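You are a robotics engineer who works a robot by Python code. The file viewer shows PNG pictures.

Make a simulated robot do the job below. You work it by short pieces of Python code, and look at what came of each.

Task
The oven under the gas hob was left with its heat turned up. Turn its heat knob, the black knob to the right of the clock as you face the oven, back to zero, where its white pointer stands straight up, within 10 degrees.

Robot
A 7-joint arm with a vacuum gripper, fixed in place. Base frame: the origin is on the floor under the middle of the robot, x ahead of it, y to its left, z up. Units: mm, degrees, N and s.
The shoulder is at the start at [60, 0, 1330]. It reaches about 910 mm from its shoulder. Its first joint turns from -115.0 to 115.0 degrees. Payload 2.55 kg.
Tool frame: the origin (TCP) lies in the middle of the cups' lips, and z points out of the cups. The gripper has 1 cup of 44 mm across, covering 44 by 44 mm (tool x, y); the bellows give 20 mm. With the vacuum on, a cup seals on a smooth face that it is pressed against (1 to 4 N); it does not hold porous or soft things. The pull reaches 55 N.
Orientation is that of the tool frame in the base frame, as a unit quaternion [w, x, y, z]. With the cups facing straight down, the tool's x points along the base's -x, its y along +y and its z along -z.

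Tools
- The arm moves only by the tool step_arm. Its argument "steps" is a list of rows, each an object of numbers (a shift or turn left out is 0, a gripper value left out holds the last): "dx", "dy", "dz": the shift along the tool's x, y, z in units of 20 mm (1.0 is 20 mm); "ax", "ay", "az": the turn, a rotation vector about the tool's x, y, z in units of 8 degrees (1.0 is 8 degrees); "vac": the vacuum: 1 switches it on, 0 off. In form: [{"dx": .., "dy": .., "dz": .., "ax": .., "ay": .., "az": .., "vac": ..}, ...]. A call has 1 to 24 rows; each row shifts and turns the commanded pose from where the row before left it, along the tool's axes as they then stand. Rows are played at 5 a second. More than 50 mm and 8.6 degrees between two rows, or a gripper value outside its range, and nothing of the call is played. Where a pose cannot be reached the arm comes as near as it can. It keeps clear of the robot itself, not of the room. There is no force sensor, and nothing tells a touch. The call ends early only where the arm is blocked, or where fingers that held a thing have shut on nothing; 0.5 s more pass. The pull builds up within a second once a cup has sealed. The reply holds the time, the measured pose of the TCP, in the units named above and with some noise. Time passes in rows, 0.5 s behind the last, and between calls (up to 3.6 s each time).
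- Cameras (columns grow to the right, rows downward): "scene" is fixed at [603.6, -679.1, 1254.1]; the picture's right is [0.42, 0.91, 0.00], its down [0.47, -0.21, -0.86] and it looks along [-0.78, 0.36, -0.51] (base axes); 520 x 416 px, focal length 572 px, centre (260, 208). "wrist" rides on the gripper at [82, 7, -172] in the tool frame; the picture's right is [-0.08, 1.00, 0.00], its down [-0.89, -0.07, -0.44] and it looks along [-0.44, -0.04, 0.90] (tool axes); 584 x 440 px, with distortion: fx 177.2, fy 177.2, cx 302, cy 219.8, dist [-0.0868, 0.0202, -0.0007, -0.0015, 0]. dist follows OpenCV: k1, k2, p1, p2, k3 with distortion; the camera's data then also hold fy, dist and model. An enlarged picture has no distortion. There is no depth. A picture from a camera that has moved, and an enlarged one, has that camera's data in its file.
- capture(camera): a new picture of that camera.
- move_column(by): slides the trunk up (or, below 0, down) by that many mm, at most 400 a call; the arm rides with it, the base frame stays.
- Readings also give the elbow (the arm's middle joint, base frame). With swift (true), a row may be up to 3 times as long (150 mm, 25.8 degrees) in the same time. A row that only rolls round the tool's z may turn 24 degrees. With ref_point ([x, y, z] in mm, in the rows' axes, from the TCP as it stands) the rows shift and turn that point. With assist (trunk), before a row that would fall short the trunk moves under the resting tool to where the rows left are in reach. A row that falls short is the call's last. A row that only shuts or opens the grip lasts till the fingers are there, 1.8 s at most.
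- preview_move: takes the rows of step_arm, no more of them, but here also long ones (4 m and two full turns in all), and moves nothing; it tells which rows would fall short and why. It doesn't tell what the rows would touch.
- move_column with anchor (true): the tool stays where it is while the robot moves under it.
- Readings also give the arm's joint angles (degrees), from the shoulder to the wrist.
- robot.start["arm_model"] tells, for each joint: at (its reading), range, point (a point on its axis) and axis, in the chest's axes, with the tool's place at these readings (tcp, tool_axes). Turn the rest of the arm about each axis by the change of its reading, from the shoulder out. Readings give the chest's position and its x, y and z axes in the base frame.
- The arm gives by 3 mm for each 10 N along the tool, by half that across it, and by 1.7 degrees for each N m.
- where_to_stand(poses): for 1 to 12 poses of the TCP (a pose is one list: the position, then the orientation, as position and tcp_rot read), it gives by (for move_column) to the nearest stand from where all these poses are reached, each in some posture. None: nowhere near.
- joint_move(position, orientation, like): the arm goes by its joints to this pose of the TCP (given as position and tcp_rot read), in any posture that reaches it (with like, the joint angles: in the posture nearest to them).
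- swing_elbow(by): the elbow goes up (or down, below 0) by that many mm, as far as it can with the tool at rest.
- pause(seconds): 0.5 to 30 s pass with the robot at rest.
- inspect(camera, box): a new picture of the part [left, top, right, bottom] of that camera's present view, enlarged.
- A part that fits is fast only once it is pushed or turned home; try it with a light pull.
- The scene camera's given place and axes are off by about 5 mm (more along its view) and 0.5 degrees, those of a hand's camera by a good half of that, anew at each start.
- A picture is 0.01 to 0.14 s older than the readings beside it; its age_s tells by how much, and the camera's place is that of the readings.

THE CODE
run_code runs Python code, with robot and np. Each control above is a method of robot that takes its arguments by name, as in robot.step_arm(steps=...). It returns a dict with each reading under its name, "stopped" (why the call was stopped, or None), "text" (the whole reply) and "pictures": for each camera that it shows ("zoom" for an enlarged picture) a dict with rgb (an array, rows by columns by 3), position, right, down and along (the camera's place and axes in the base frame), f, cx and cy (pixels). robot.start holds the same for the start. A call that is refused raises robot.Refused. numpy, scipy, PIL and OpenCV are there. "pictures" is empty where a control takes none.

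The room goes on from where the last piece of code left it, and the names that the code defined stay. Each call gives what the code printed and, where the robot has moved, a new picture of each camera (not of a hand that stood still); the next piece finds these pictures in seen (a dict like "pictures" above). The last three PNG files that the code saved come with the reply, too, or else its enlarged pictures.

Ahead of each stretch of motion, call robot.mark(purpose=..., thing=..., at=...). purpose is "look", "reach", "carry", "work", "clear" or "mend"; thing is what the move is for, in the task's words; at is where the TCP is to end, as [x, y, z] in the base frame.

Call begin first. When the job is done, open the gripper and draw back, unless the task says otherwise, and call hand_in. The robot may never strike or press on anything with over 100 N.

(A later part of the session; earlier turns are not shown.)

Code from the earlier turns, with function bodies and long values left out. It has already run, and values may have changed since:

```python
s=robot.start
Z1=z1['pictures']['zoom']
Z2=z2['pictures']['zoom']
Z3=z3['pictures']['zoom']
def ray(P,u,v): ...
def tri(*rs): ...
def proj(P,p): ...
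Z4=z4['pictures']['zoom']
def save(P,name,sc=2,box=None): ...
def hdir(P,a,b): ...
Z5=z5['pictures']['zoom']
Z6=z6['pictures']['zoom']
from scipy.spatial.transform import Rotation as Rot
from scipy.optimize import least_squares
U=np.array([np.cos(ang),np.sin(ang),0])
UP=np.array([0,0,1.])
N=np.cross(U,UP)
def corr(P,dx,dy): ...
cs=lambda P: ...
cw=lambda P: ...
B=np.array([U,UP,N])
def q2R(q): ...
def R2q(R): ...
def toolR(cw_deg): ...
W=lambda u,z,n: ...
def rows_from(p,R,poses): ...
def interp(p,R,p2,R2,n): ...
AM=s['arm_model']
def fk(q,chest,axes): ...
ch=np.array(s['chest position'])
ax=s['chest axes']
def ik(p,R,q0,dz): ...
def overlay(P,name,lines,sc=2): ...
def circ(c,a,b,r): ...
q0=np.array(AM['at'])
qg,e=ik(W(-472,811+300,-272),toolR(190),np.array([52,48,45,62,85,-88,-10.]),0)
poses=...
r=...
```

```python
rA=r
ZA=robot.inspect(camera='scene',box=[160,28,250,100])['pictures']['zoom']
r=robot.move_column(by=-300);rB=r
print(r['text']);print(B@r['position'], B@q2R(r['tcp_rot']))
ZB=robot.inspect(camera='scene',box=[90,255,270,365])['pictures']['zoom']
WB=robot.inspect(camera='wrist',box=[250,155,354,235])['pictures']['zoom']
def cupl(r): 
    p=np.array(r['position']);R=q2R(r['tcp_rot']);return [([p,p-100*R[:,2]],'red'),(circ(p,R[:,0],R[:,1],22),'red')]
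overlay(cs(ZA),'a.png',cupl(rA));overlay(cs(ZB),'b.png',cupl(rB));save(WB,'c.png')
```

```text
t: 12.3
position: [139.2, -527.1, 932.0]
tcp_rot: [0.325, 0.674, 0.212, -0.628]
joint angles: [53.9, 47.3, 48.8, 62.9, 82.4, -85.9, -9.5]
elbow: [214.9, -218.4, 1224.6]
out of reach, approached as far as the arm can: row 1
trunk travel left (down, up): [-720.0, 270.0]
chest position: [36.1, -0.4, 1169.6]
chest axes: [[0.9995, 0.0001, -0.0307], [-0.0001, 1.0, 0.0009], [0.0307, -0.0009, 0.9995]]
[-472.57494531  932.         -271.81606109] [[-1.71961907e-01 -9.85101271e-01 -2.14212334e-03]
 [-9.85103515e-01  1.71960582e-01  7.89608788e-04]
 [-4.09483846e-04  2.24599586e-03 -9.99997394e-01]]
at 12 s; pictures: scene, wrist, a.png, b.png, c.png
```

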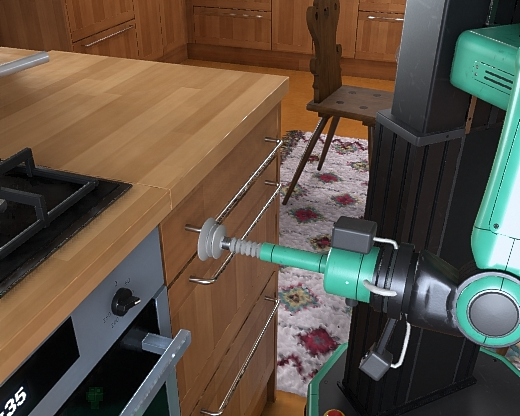

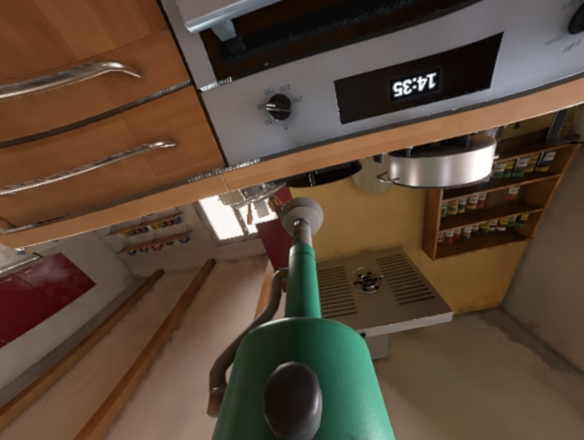

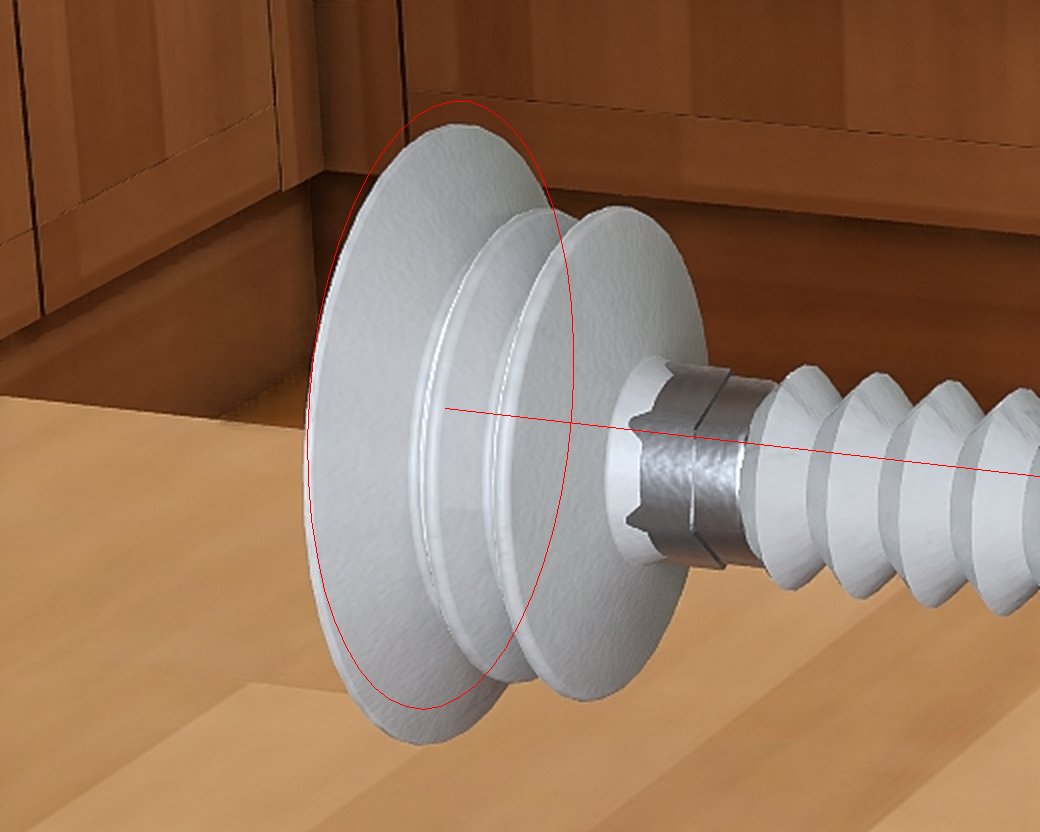

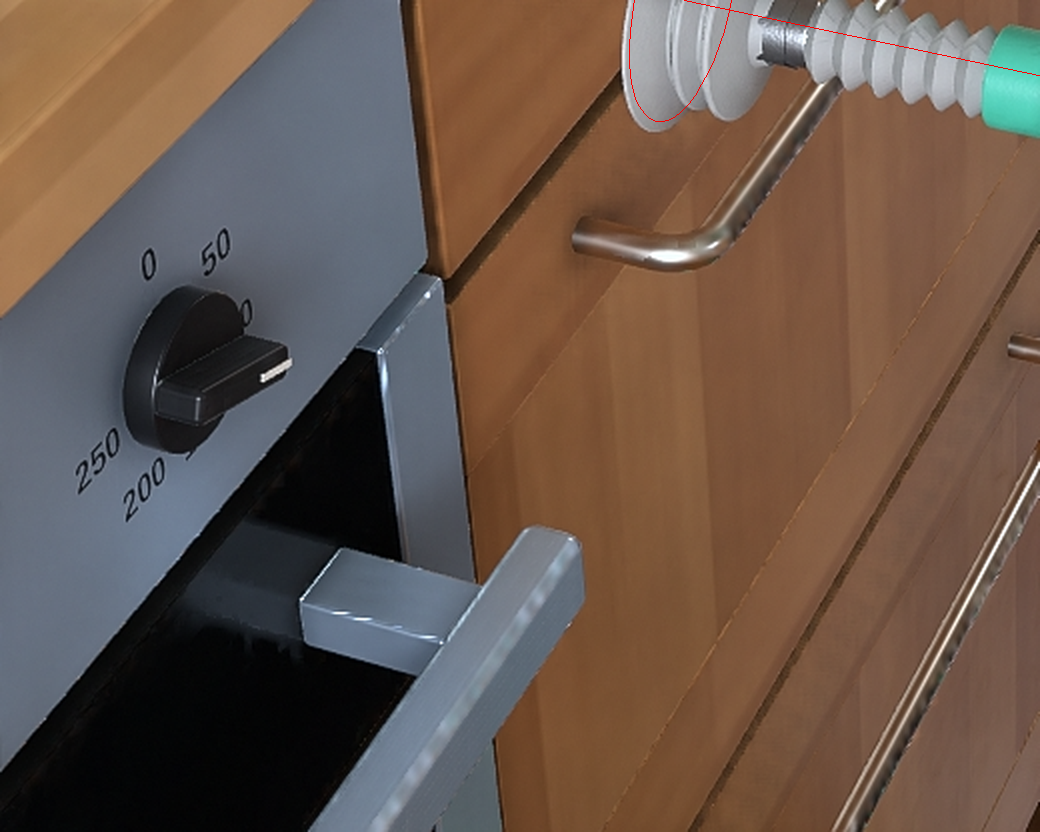

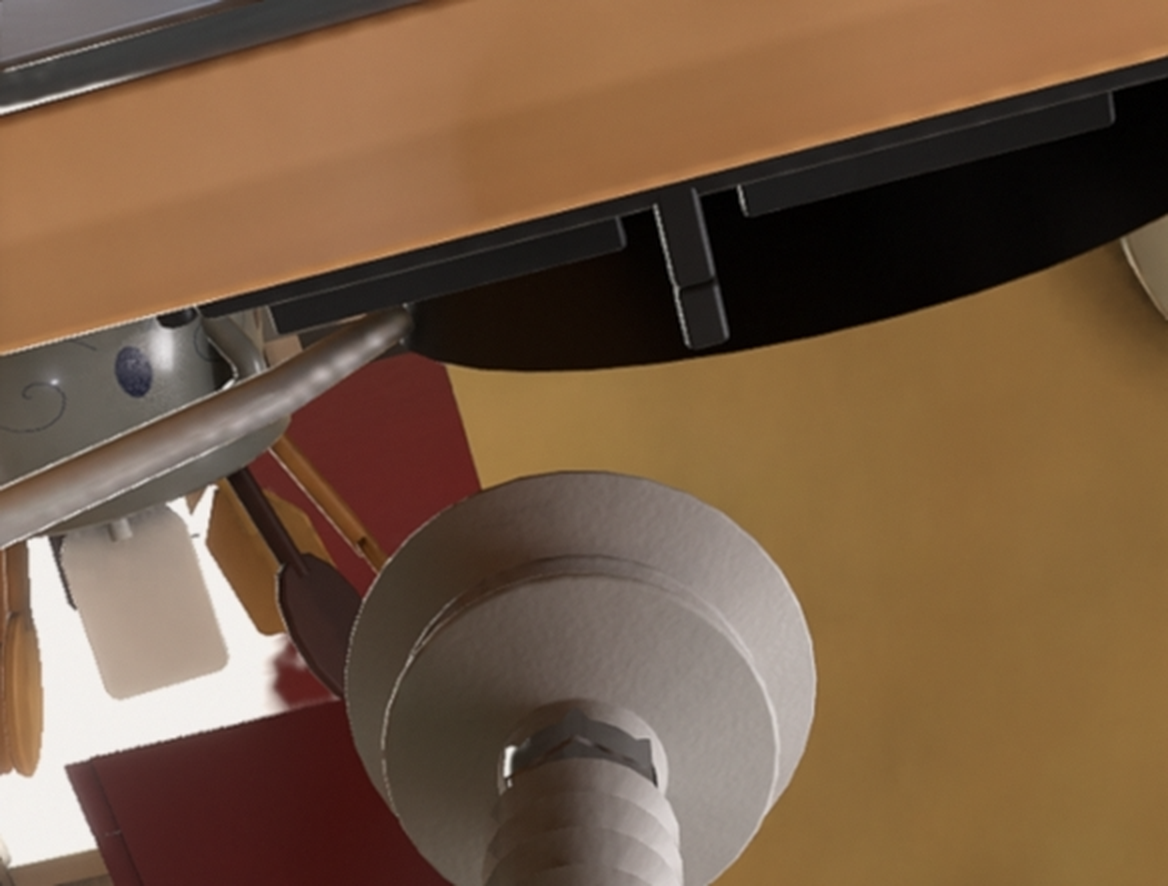

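```python
WB=robot.inspect(camera='wrist',box=[238,77,318,137])['pictures']['zoom']
WB2=robot.inspect(camera='wrist',box=[170,0,584,200])['pictures']['zoom']
ZB2=robot.inspect(camera='scene',box=[170,205,260,277])['pictures']['zoom']
save(WB,'a.png');save(WB2,'b.png');overlay(cs(ZB2),'c.png',cupl(rB))
p=np.array(r['position']);R=q2R(r['tcp_rot'])
path=interp(p,R,W(-472,811,-330),toolR(190),6)+interp(W(-472,811,-330),toolR(190),W(-472,811,-400),toolR(190),3)+[(W(-472,811,-400),toolR(a)) for a in np.linspace(190,60,7)[1:]]
print(robot.preview_move(steps=rows_from(p,R,path))['text'])
print(robot.where_to_stand(poses=[list(map(float,a))+R2q(b) for a,b in path[5:]])['text'])
```

```text
every row is in reach
by: -200.0
at 12 s; pictures: scene, wrist, a.png, b.png, c.png
```

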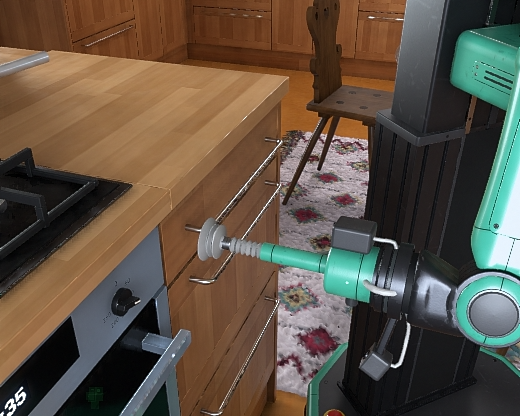

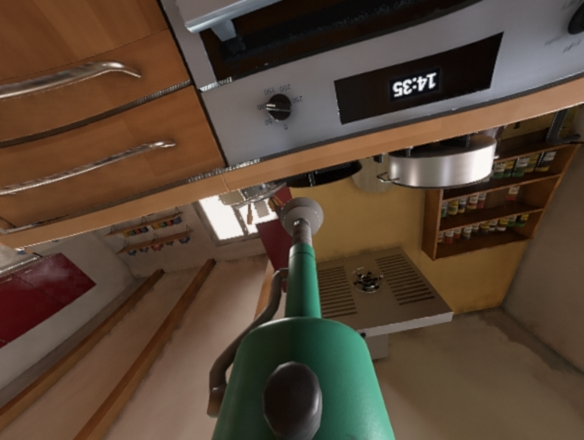

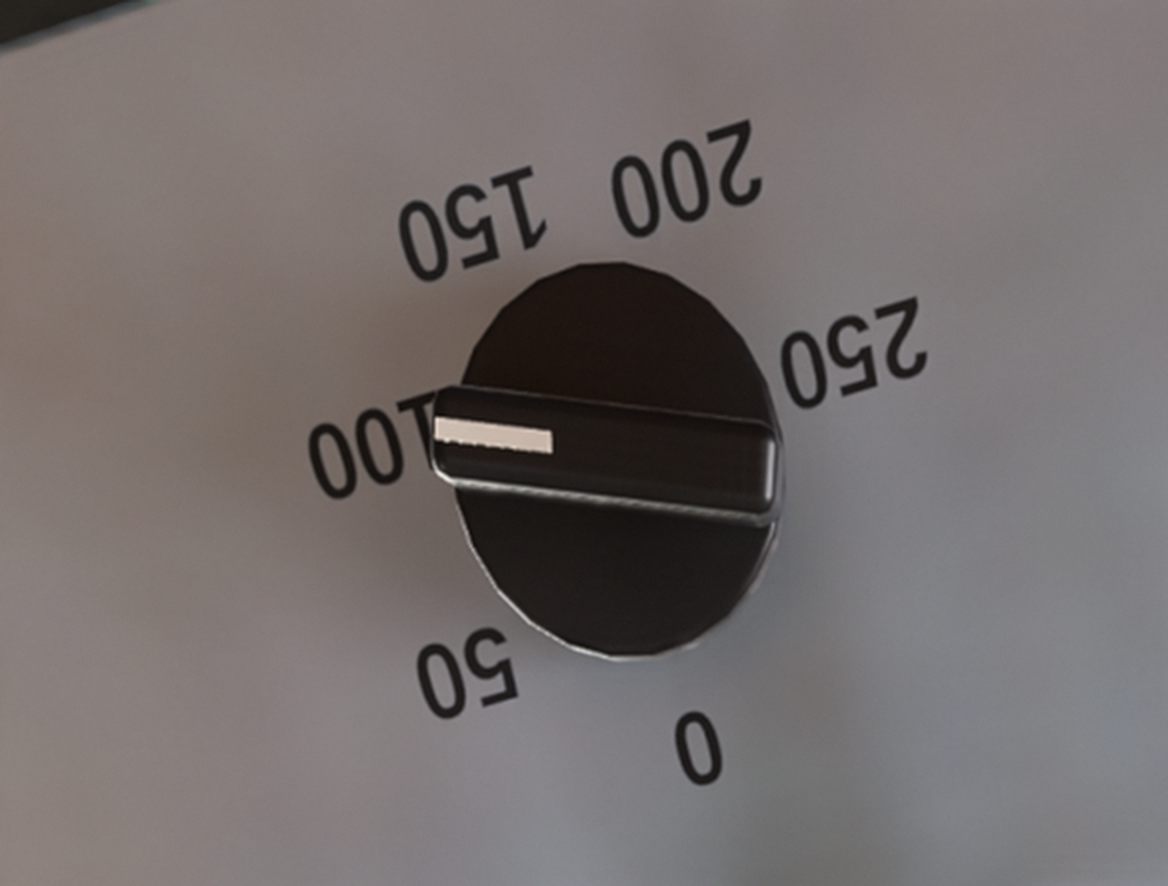

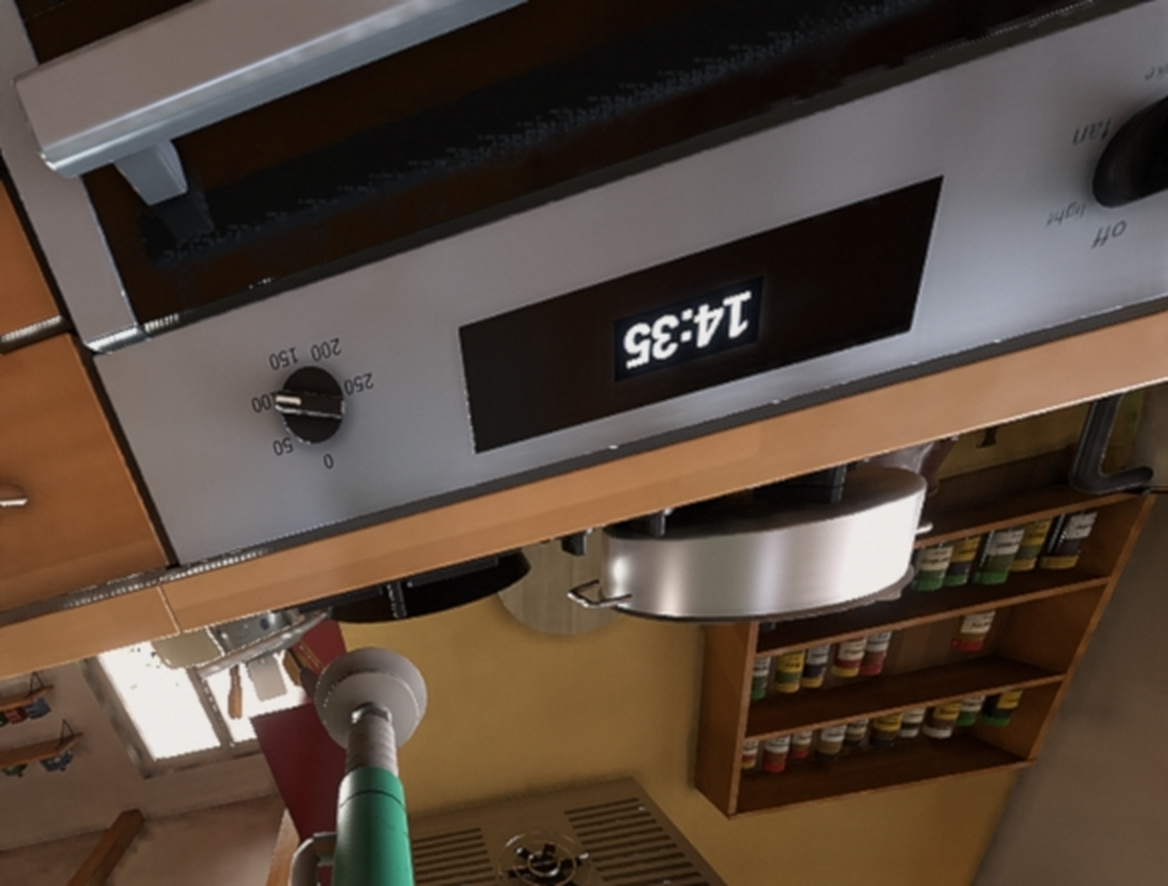

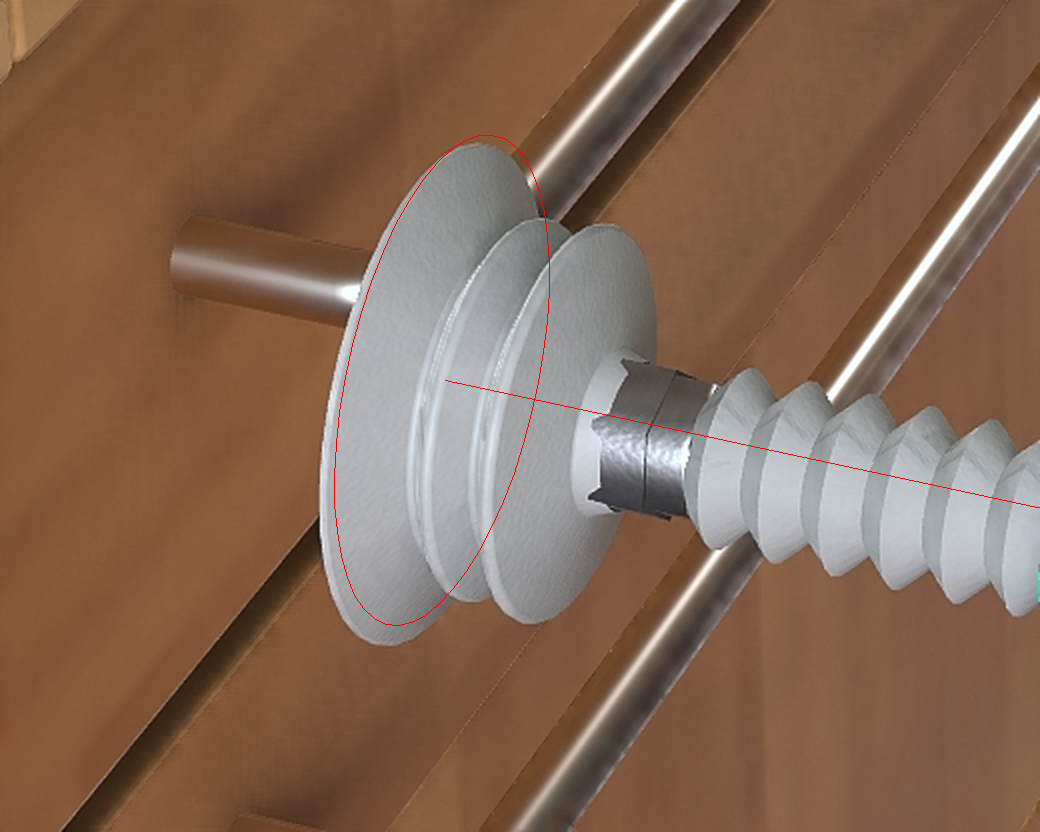

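```python
def adj(P,x):
    Q=dict(P);M=np.column_stack([P['right'],P['down'],P['along']])
    Q['position']=P['position']+M@x[:3];M=M@Rot.from_rotvec(np.radians(x[3:6])).as_matrix()
    Q['right'],Q['down'],Q['along']=M.T;return Q
obs={'0':[('s',Z1,(205,111.5)),('w',Z3,(195,232)),('w',WB,(349,374))],
'50':[('s',Z1,(274,98.5)),('w',Z3,(262,157)),('w',WB,(233.5,337))],
'250':[('s',Z1,(152,313)),('w',WB,(427,177))],
'200':[('s',Z1,(200,342)),('w',WB,(343.5,90))],
'po':[('s',Z1,(351.5,212)),('w',Z3,(357,219)),('w',WB,(217.5,214))],
'pi':[('s',Z1,(321.5,229)),('w',Z3,(335,250)),('w',WB,(276,221))],
'cBR':[('s',Z4,(153.5,301)),('w',Z2,(253.5,207)),('w',WB2,(229,163.5))],
'cTR':[('s',Z4,(136.5,223.5)),('w',WB2,(237.5,226.5))]}
def ext(P,r,rad):
    p=np.array(r['position']);R=q2R(r['tcp_rot'])
    a=np.array([proj(P,p+rad*(np.cos(t)*R[:,0]+np.sin(t)*R[:,1])) for t in np.linspace(0,2*np.pi,181)])
    return np.r_[a.min(0),a.max(0)]
nan=np.nan
cups=[('s',Z5,s,np.array([289,nan,712,725])/2),('s',ZA,rA,np.array([304,124,nan,745])/2),('s',ZB2,rB,np.array([320,143,nan,645])/2),('w',Z6,s,np.array([345,133,816,nan])/2)]
keys=list(obs)
def res(x):
    c={'s':x[:6],'w':x[6:12]};o=[x[:3]/[5,5,8],x[3:6]/.5,x[6:9]/3,x[9:12]/.3,[(x[12]-22)/.3]]
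    for i,k in enumerate(keys):
        for t,P,uv in obs[k]:
            X=x[13+3*i:16+3*i];d=(X-P['position'])@P['along']
            o.append((proj(adj(P,c[t]),X)-uv)*d/P['f']/.6)
    for t,P,rr,e in cups:
        d=(np.array(rr['position'])-P['position'])@P['along']
        o.append(np.nan_to_num((ext(adj(P,c[t]),rr,x[12])-e)*d/P['f']/.5))
    return np.concatenate(o)
x0=np.r_[np.zeros(12),22,np.concatenate([tri(*[ray(P,*uv) for t,P,uv in obs[k]])[0] for k in keys])]
sol=least_squares(res,x0);x=sol.x;print(x[:13].round(2),np.abs(sol.fun).max(),sol.cost)
for i,k in enumerate(keys):print(k,(B@x[13+3*i:16+3*i]).round(1))
XS,XW=x[:6].copy(),x[6:12].copy()
cs=lambda P:adj(P,XS);cw=lambda P:adj(P,XW)
def onn(P,u,v,n):
    o,d=ray(P,u,v);return B@(o+d*(n-o@N)/(d@N))
npan=np.mean([(B@x[13+3*i:16+3*i])[2] for i in range(4)]);nbar=np.mean([(B@x[13+3*i:16+3*i])[2] for i in (4,5)])
print(npan,nbar)
pts=np.array([onn(cw(WB),a/2,b/2,npan+8)[:2] for a,b in[(610,262),(540,281),(477,346),(463,510),(500,591),(575,650),(630,659),(710,628),(765,545),(765,385),(710,307)]])
f=least_squares(lambda c:np.linalg.norm(pts-c[:2],axis=1)-c[2],[-472,811,18]);print('disc',f.x,f.fun.round(1))
a=onn(cw(WB),435/2,428/2,nbar);b=onn(cw(WB),776/2,470/2,nbar);print(a,b,(a+b)/2,np.degrees(np.arctan2(*(a-b)[:2])))
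a=onn(cw(WB),460/2,385/2,nbar);b=onn(cw(WB),755/2,421/2,nbar);print(np.degrees(np.arctan2(*(a-b)[:2])))
print(hdir(cw(WB2),(229,163.5),(471.5,88)))
print([onn(cw(WB2),*uv,npan).round(1) for uv in[(229,163.5),(471.5,88),(237.5,226.5),(455.5,165.5)]])
```

```text
[ 1.34 -1.62 -0.78  0.27 -0.42  0.17 -0.58 -0.05  4.12 -0.    0.37 -0.
 22.42] 2.2562660543074347 9.316405847542939
0 [-472.2  840.3 -397.3]
50 [-450.   827.3 -397.5]
250 [-498.4  810.  -396.9]
200 [-485.9  791.8 -397.1]
po [-456.8  808.5 -377.7]
pi [-467.2  812.3 -377.5]
cBR [-553.2  799.8 -396.7]
cTR [-552.8  857.1 -396.5]
-397.191468082185 -377.5781544600514
disc [-472.18125002  814.37383615   16.88311799] [ 0.2  0.1 -0.  -0.4 -0.   0.3  0.3  0.  -0.4  0.  -0.1]
[-456.80425366  808.54433876 -377.57815446] [-488.11818489  820.12308051 -377.57815446] [-472.46121928  814.33370963 -377.57815446] 110.29254266538402
110.18990871055641
(array([-0.6889,  0.7248,  0.    ]), np.float64(133.54))
[array([-553. ,  799.5, -397.2]), array([-775.8,  800.3, -397.2]), array([-553. ,  857.1, -397.2]), array([-776.5,  858.2, -397.2])]
at 12 s; pictures: none, as the robot has not moved
```

```python
KU,KZ,NB=-472.3,814.3,-377.6
robot.mark(purpose='reach',thing='heat knob',at=[float(v) for v in W(KU,KZ,NB)])
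p=np.array(r['position']);R=q2R(r['tcp_rot'])
P1=W(KU,KZ,-305);P2=W(KU,KZ,NB+20)
ts=[.08,.2,.34,.48,.62,.75,.87,.96,1]
path=[((1-t)**2*p+2*t*(1-t)*P1+t*t*P2,toolR(190)) for t in ts]
r=robot.step_arm(steps=rows_from(p,R,path));rC=r
print(r['text']);print(B@r['position'], (B@q2R(r['tcp_rot'])).round(3))
def knobl(a):
    a=np.radians(a);d=np.cos(a)*UP+np.sin(a)*U;e=np.cross(N,d);c=W(KU,KZ,NB)
    rect=lambda c:[c+16.8*i*d+4.3*j*e for i,j in[(1,1),(1,-1),(-1,-1),(-1,1),(1,1)]]
    return [(circ(W(KU,KZ,NB-11.5),U,UP,17),'yellow'),(rect(c),'cyan')]
def look(r,a,sbox=[90,265,190,345]):
    Zs=robot.inspect(camera='scene',box=sbox)['pictures']['zoom'];Zw=robot.inspect(camera='wrist',box=[242,165,362,255])['pictures']['zoom']
    overlay(cs(Zs),'a.png',cupl(r)+knobl(a));overlay(cw(Zw),'b.png',cupl(r)+knobl(a));return Zs,Zw
ZC,WC=look(r,110)
```

```text
t: 15.1
position: [77.2, -585.5, 814.4]
tcp_rot: [0.324, 0.676, 0.209, -0.628]
joint angles: [64.6, 78.6, 38.0, 40.2, 72.7, -81.4, -10.8]
elbow: [176.5, -249.1, 1096.0]
joints allow a turn about the tool's z of: [190.0, -160.0]
trunk travel left (down, up): [-720.0, 270.0]
chest position: [35.9, -0.8, 1169.6]
chest axes: [[0.9995, 0.0002, -0.0306], [-0.0001, 1.0, 0.0012], [0.0306, -0.0012, 0.9995]]
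[-470.47516301  814.4        -356.96387911] [[-0.176 -0.984  0.004]
 [-0.984  0.176 -0.001]
 [ 0.001 -0.004 -1.   ]]
at 15 s; pictures: scene, wrist, a.png, b.png
```

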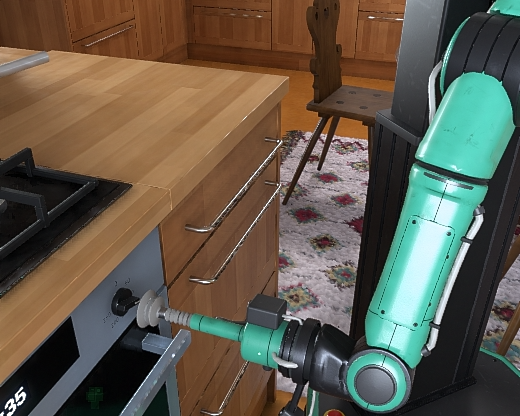

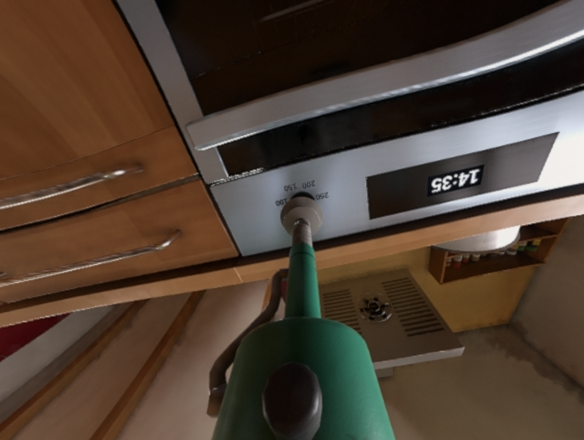

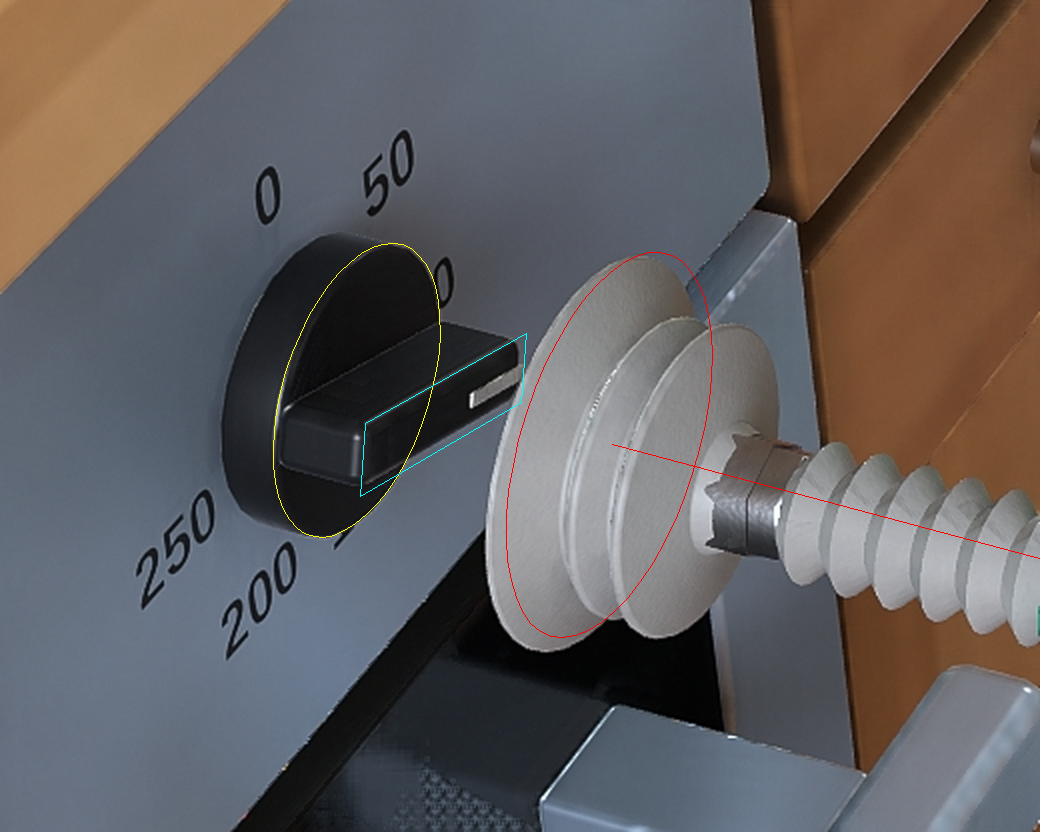

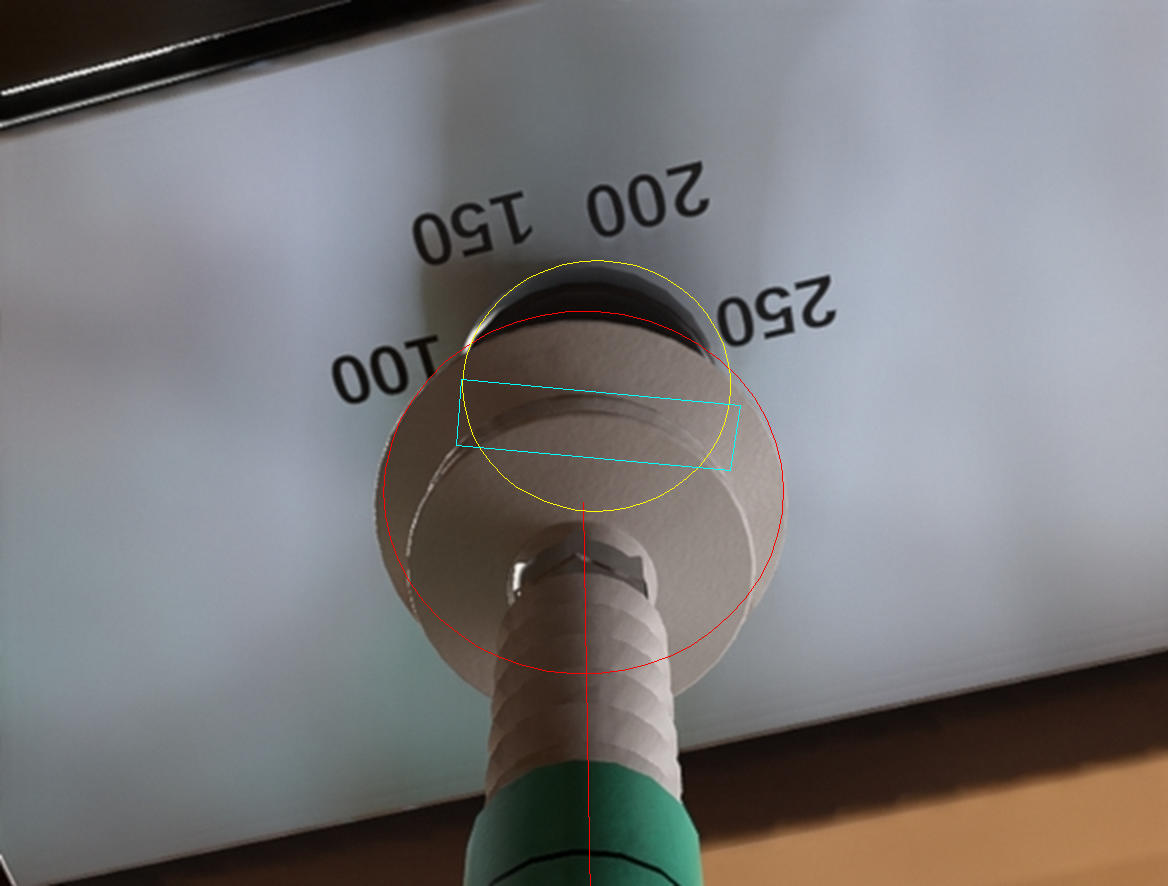

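```python
robot.mark(purpose='reach',thing='heat knob',at=[float(v) for v in W(KU,KZ,NB-17)])
Rt=toolR(190);pc=W(KU+.8,KZ-1,NB+19.3)
path=[(W(KU+.3,KZ-.4,NB+11),Rt)]+[(W(KU,KZ,NB+d),Rt) for d in(3,-3,-9,-14,-17)]
r=robot.step_arm(steps=rows_from(pc,Rt,path));rD=r
print(r['text']);print(B@r['position'])
ZD,WD=look(r,110)
```

```text
t: 16.6
position: [53.2, -609.8, 816.0]
tcp_rot: [0.324, 0.676, 0.209, -0.628]
joint angles: [68.8, 81.2, 35.4, 37.7, 69.3, -79.0, -12.7]
elbow: [162.3, -264.3, 1088.5]
joints allow a turn about the tool's z of: [200.0, -160.0]
trunk travel left (down, up): [-720.0, 270.0]
chest position: [36.0, -0.8, 1169.6]
chest axes: [[0.9995, 0.0003, -0.0306], [-0.0003, 1.0, 0.0012], [0.0306, -0.0012, 0.9995]]
[-470.86611736  816.         -391.11555776]
at 17 s; pictures: scene, wrist, a.png, b.png
```

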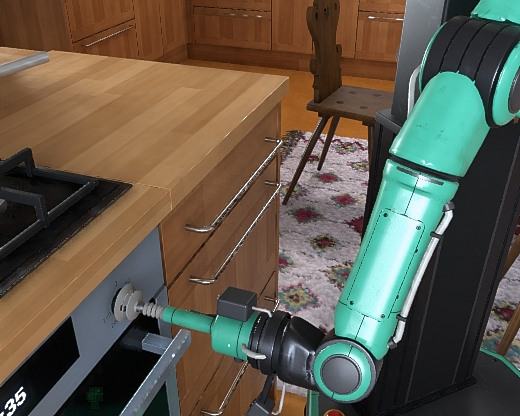

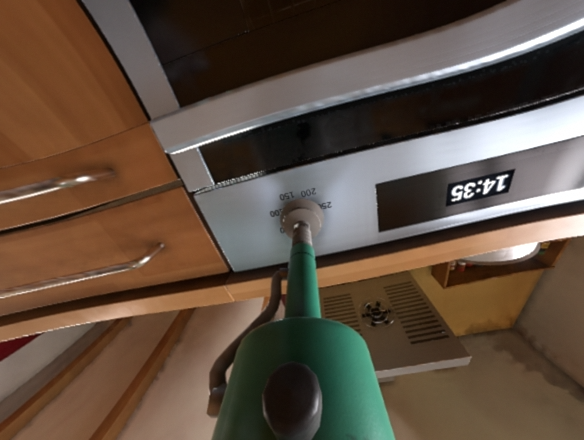

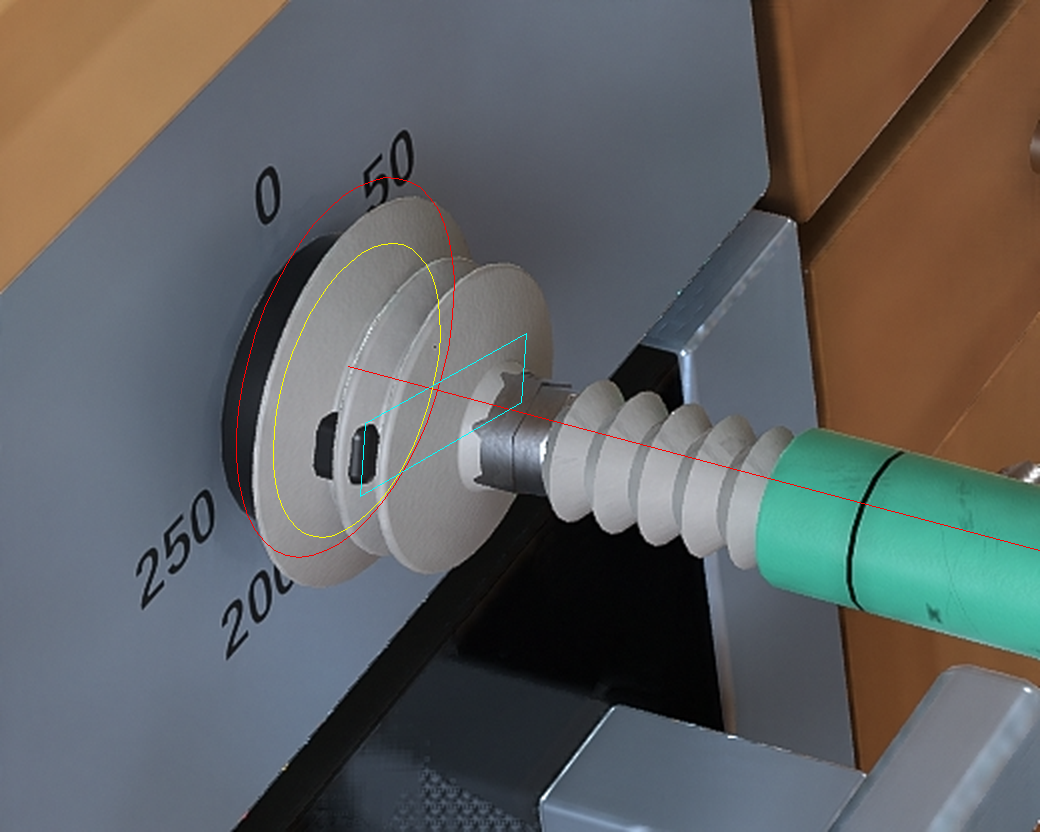

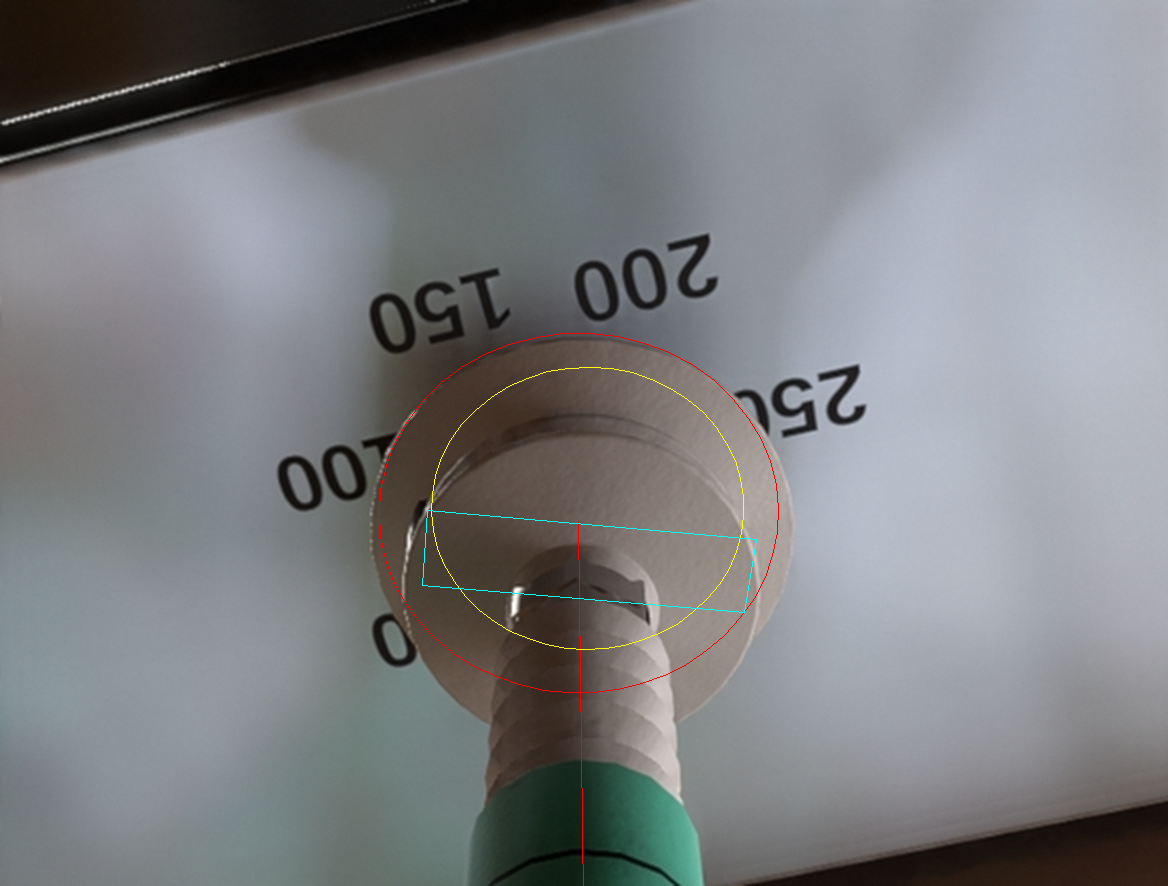

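```python
robot.mark(purpose='work',thing='heat knob',at=[float(v) for v in W(KU,KZ,NB-17)])
steps=[dict(vac=1),{},{},{}]+[dict(az=-a/8) for a in(5,9,9,7)]
steps=[dict(dx=0,**st) for st in steps]
r=robot.step_arm(steps=steps);rE=r
print(r['text']);print(B@r['position'])
ZE,WE=look(r,80)
```

```text
t: 19.1
position: [53.3, -610.2, 816.3]
tcp_rot: [-0.148, -0.6, -0.377, 0.69]
joint angles: [68.7, 82.4, 30.9, 41.9, 69.6, -79.3, -41.8]
elbow: [161.9, -264.1, 1091.3]
joints allow a turn about the tool's z of: [230.0, -130.0]
trunk travel left (down, up): [-720.0, 270.0]
chest position: [35.9, -0.8, 1169.6]
chest axes: [[0.9995, 0.0002, -0.0306], [-0.0001, 1.0, 0.0012], [0.0306, -0.0012, 0.9995]]
[-471.22077662  816.3        -391.3258357 ]
at 19 s; pictures: scene, wrist, a.png, b.png
```

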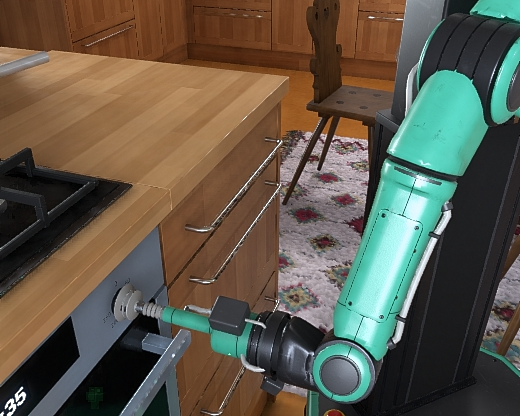

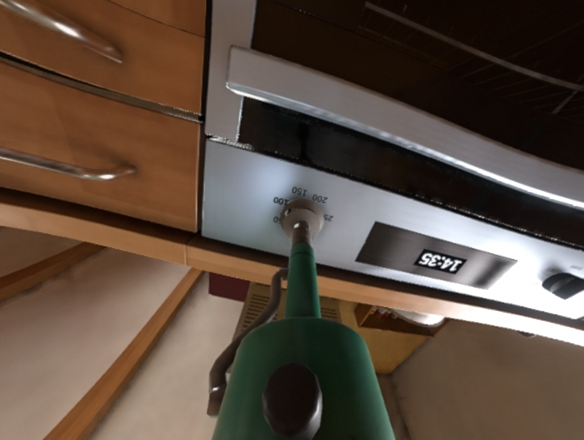

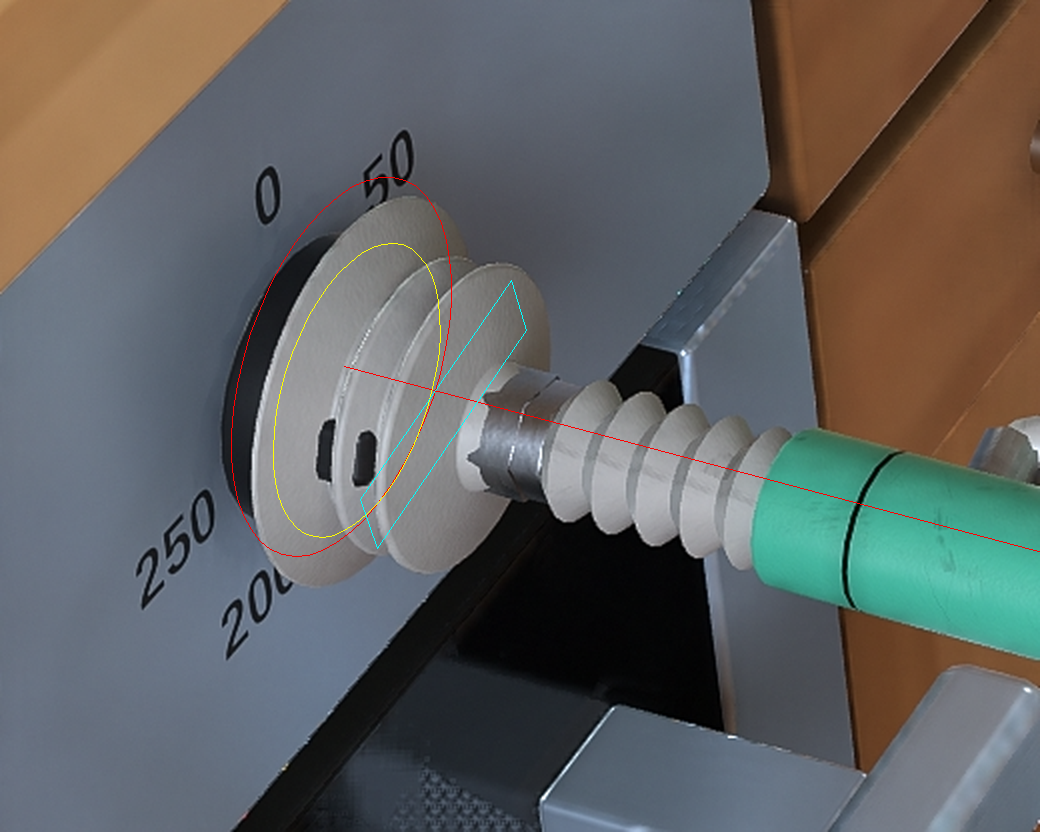

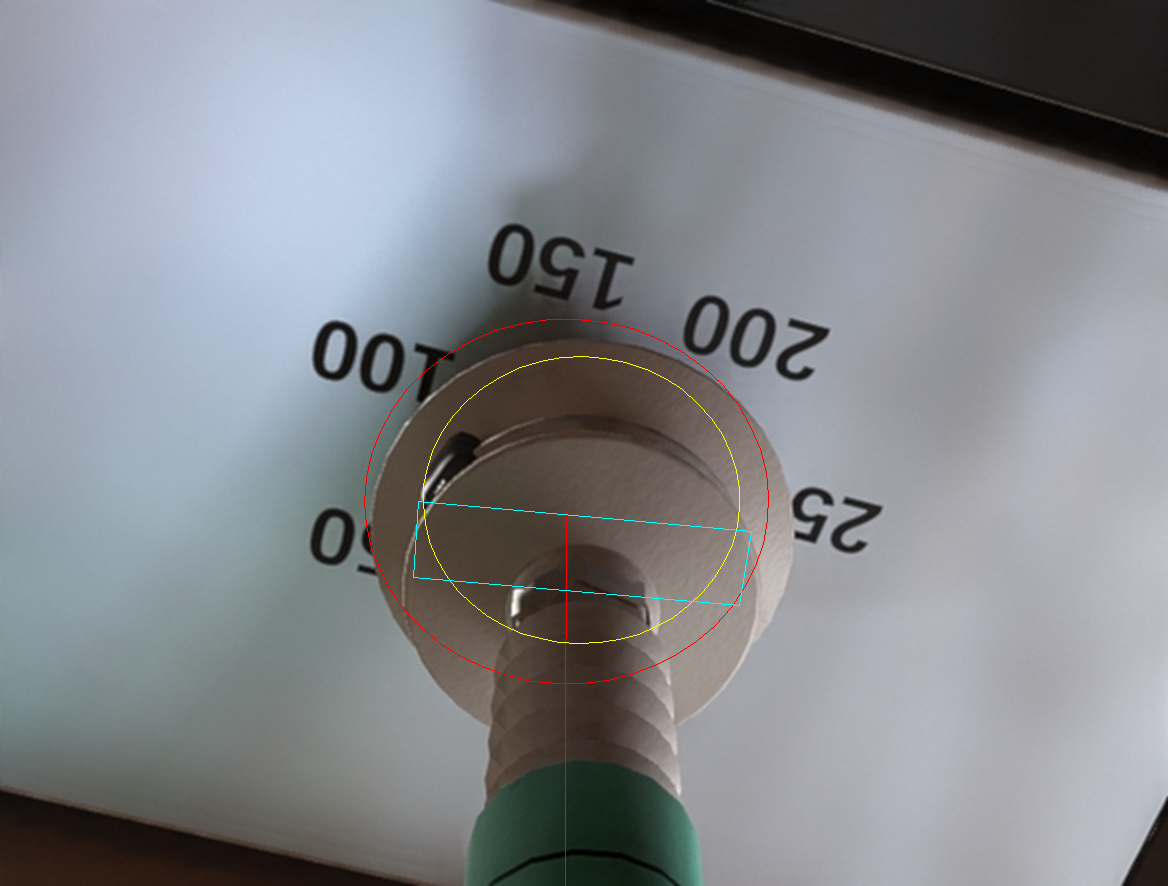

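```python
robot.mark(purpose='work',thing='heat knob',at=[float(v) for v in W(KU,KZ,NB-33)])
steps=[dict(dz=d/20) for d in(6,6,4)]+[dict(az=-a/8) for a in(5,9,6)]
r=robot.step_arm(steps=steps);rF=r
print(r['text']);print(B@r['position'])
ZF,WF=look(r,89)
```

```text
t: 20.6
position: [43.5, -620.4, 816.3]
tcp_rot: [-0.029, -0.526, -0.475, 0.705]
joint angles: [70.4, 84.6, 27.1, 43.1, 67.9, -78.3, -61.8]
elbow: [157.2, -273.9, 1090.9]
joints allow a turn about the tool's z of: [250.0, -110.0]
trunk travel left (down, up): [-720.0, 270.0]
chest position: [36.2, -0.3, 1169.6]
chest axes: [[0.9995, 0.0002, -0.0308], [-0.0002, 1.0, 0.0008], [0.0308, -0.0008, 0.9995]]
[-471.57766316  816.3        -405.46629651]
at 21 s; pictures: scene, wrist, a.png, b.png
```

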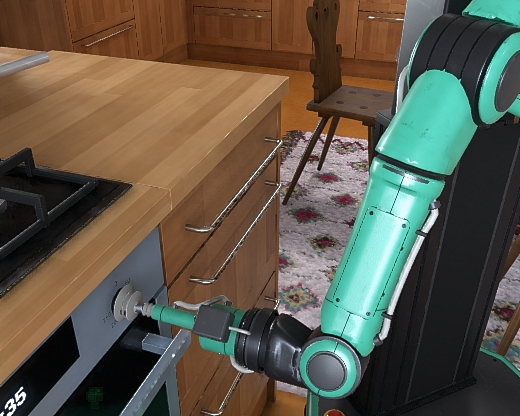

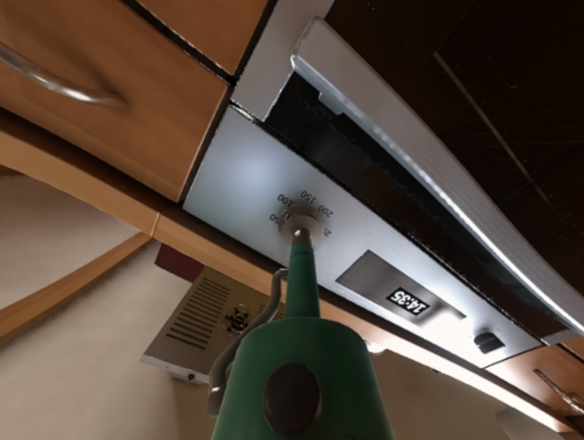

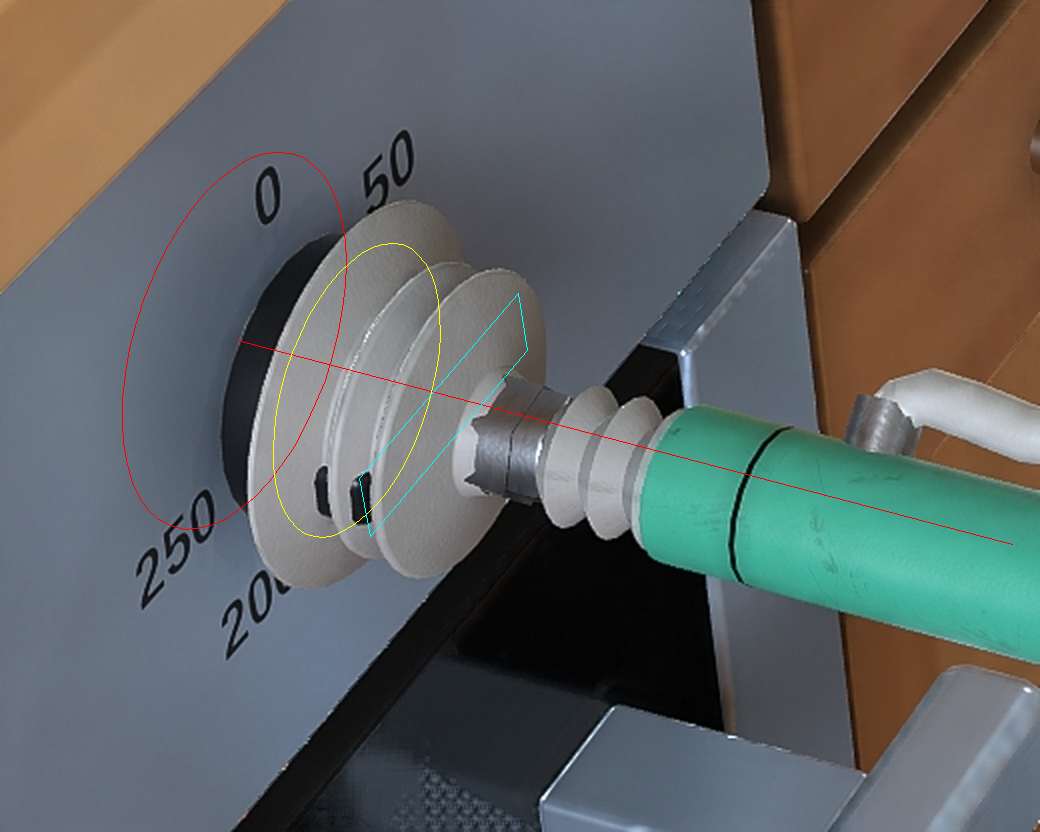

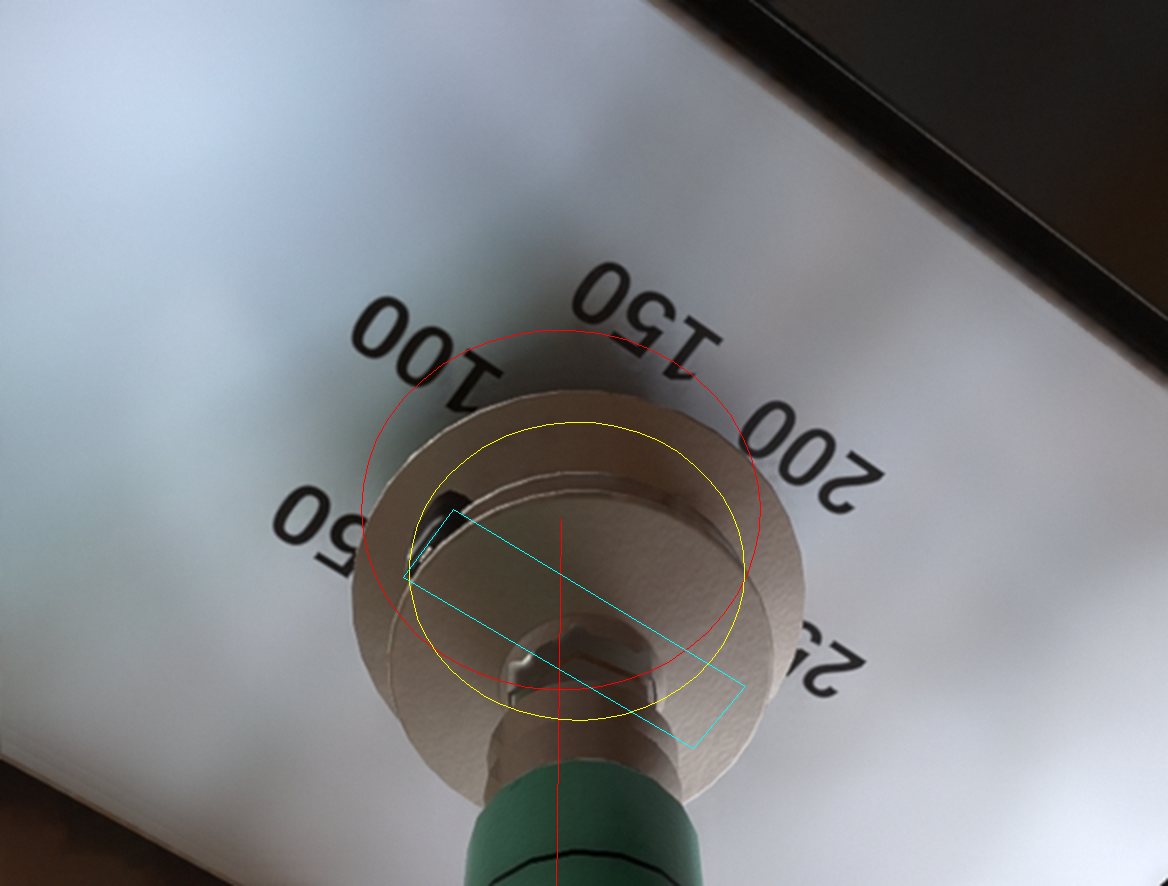

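```python
steps=[dict(az=-a/8) for a in(5,9,10,10,10,10,10,10,9,6)]
r=robot.step_arm(steps=steps);rG=r
print(r['text']);print(B@r['position'])
ZG,WG=look(r,0)
```

```text
t: 23.0
position: [43.7, -620.9, 813.2]
tcp_rot: [-0.476, 0.041, 0.705, -0.524]
joint angles: [70.4, 88.9, 16.8, 51.1, 67.4, -79.5, -149.0]
elbow: [160.0, -281.9, 1091.9]
joints allow a turn about the tool's z of: [330.0, -20.0]
trunk travel left (down, up): [-720.0, 270.0]
chest position: [36.2, -0.4, 1169.6]
chest axes: [[0.9995, 0.0001, -0.0308], [-0.0001, 1.0, 0.0009], [0.0308, -0.0009, 0.9995]]
[-472.07374184  813.2        -405.67583397]
at 23 s; pictures: scene, wrist, a.png, b.png
```

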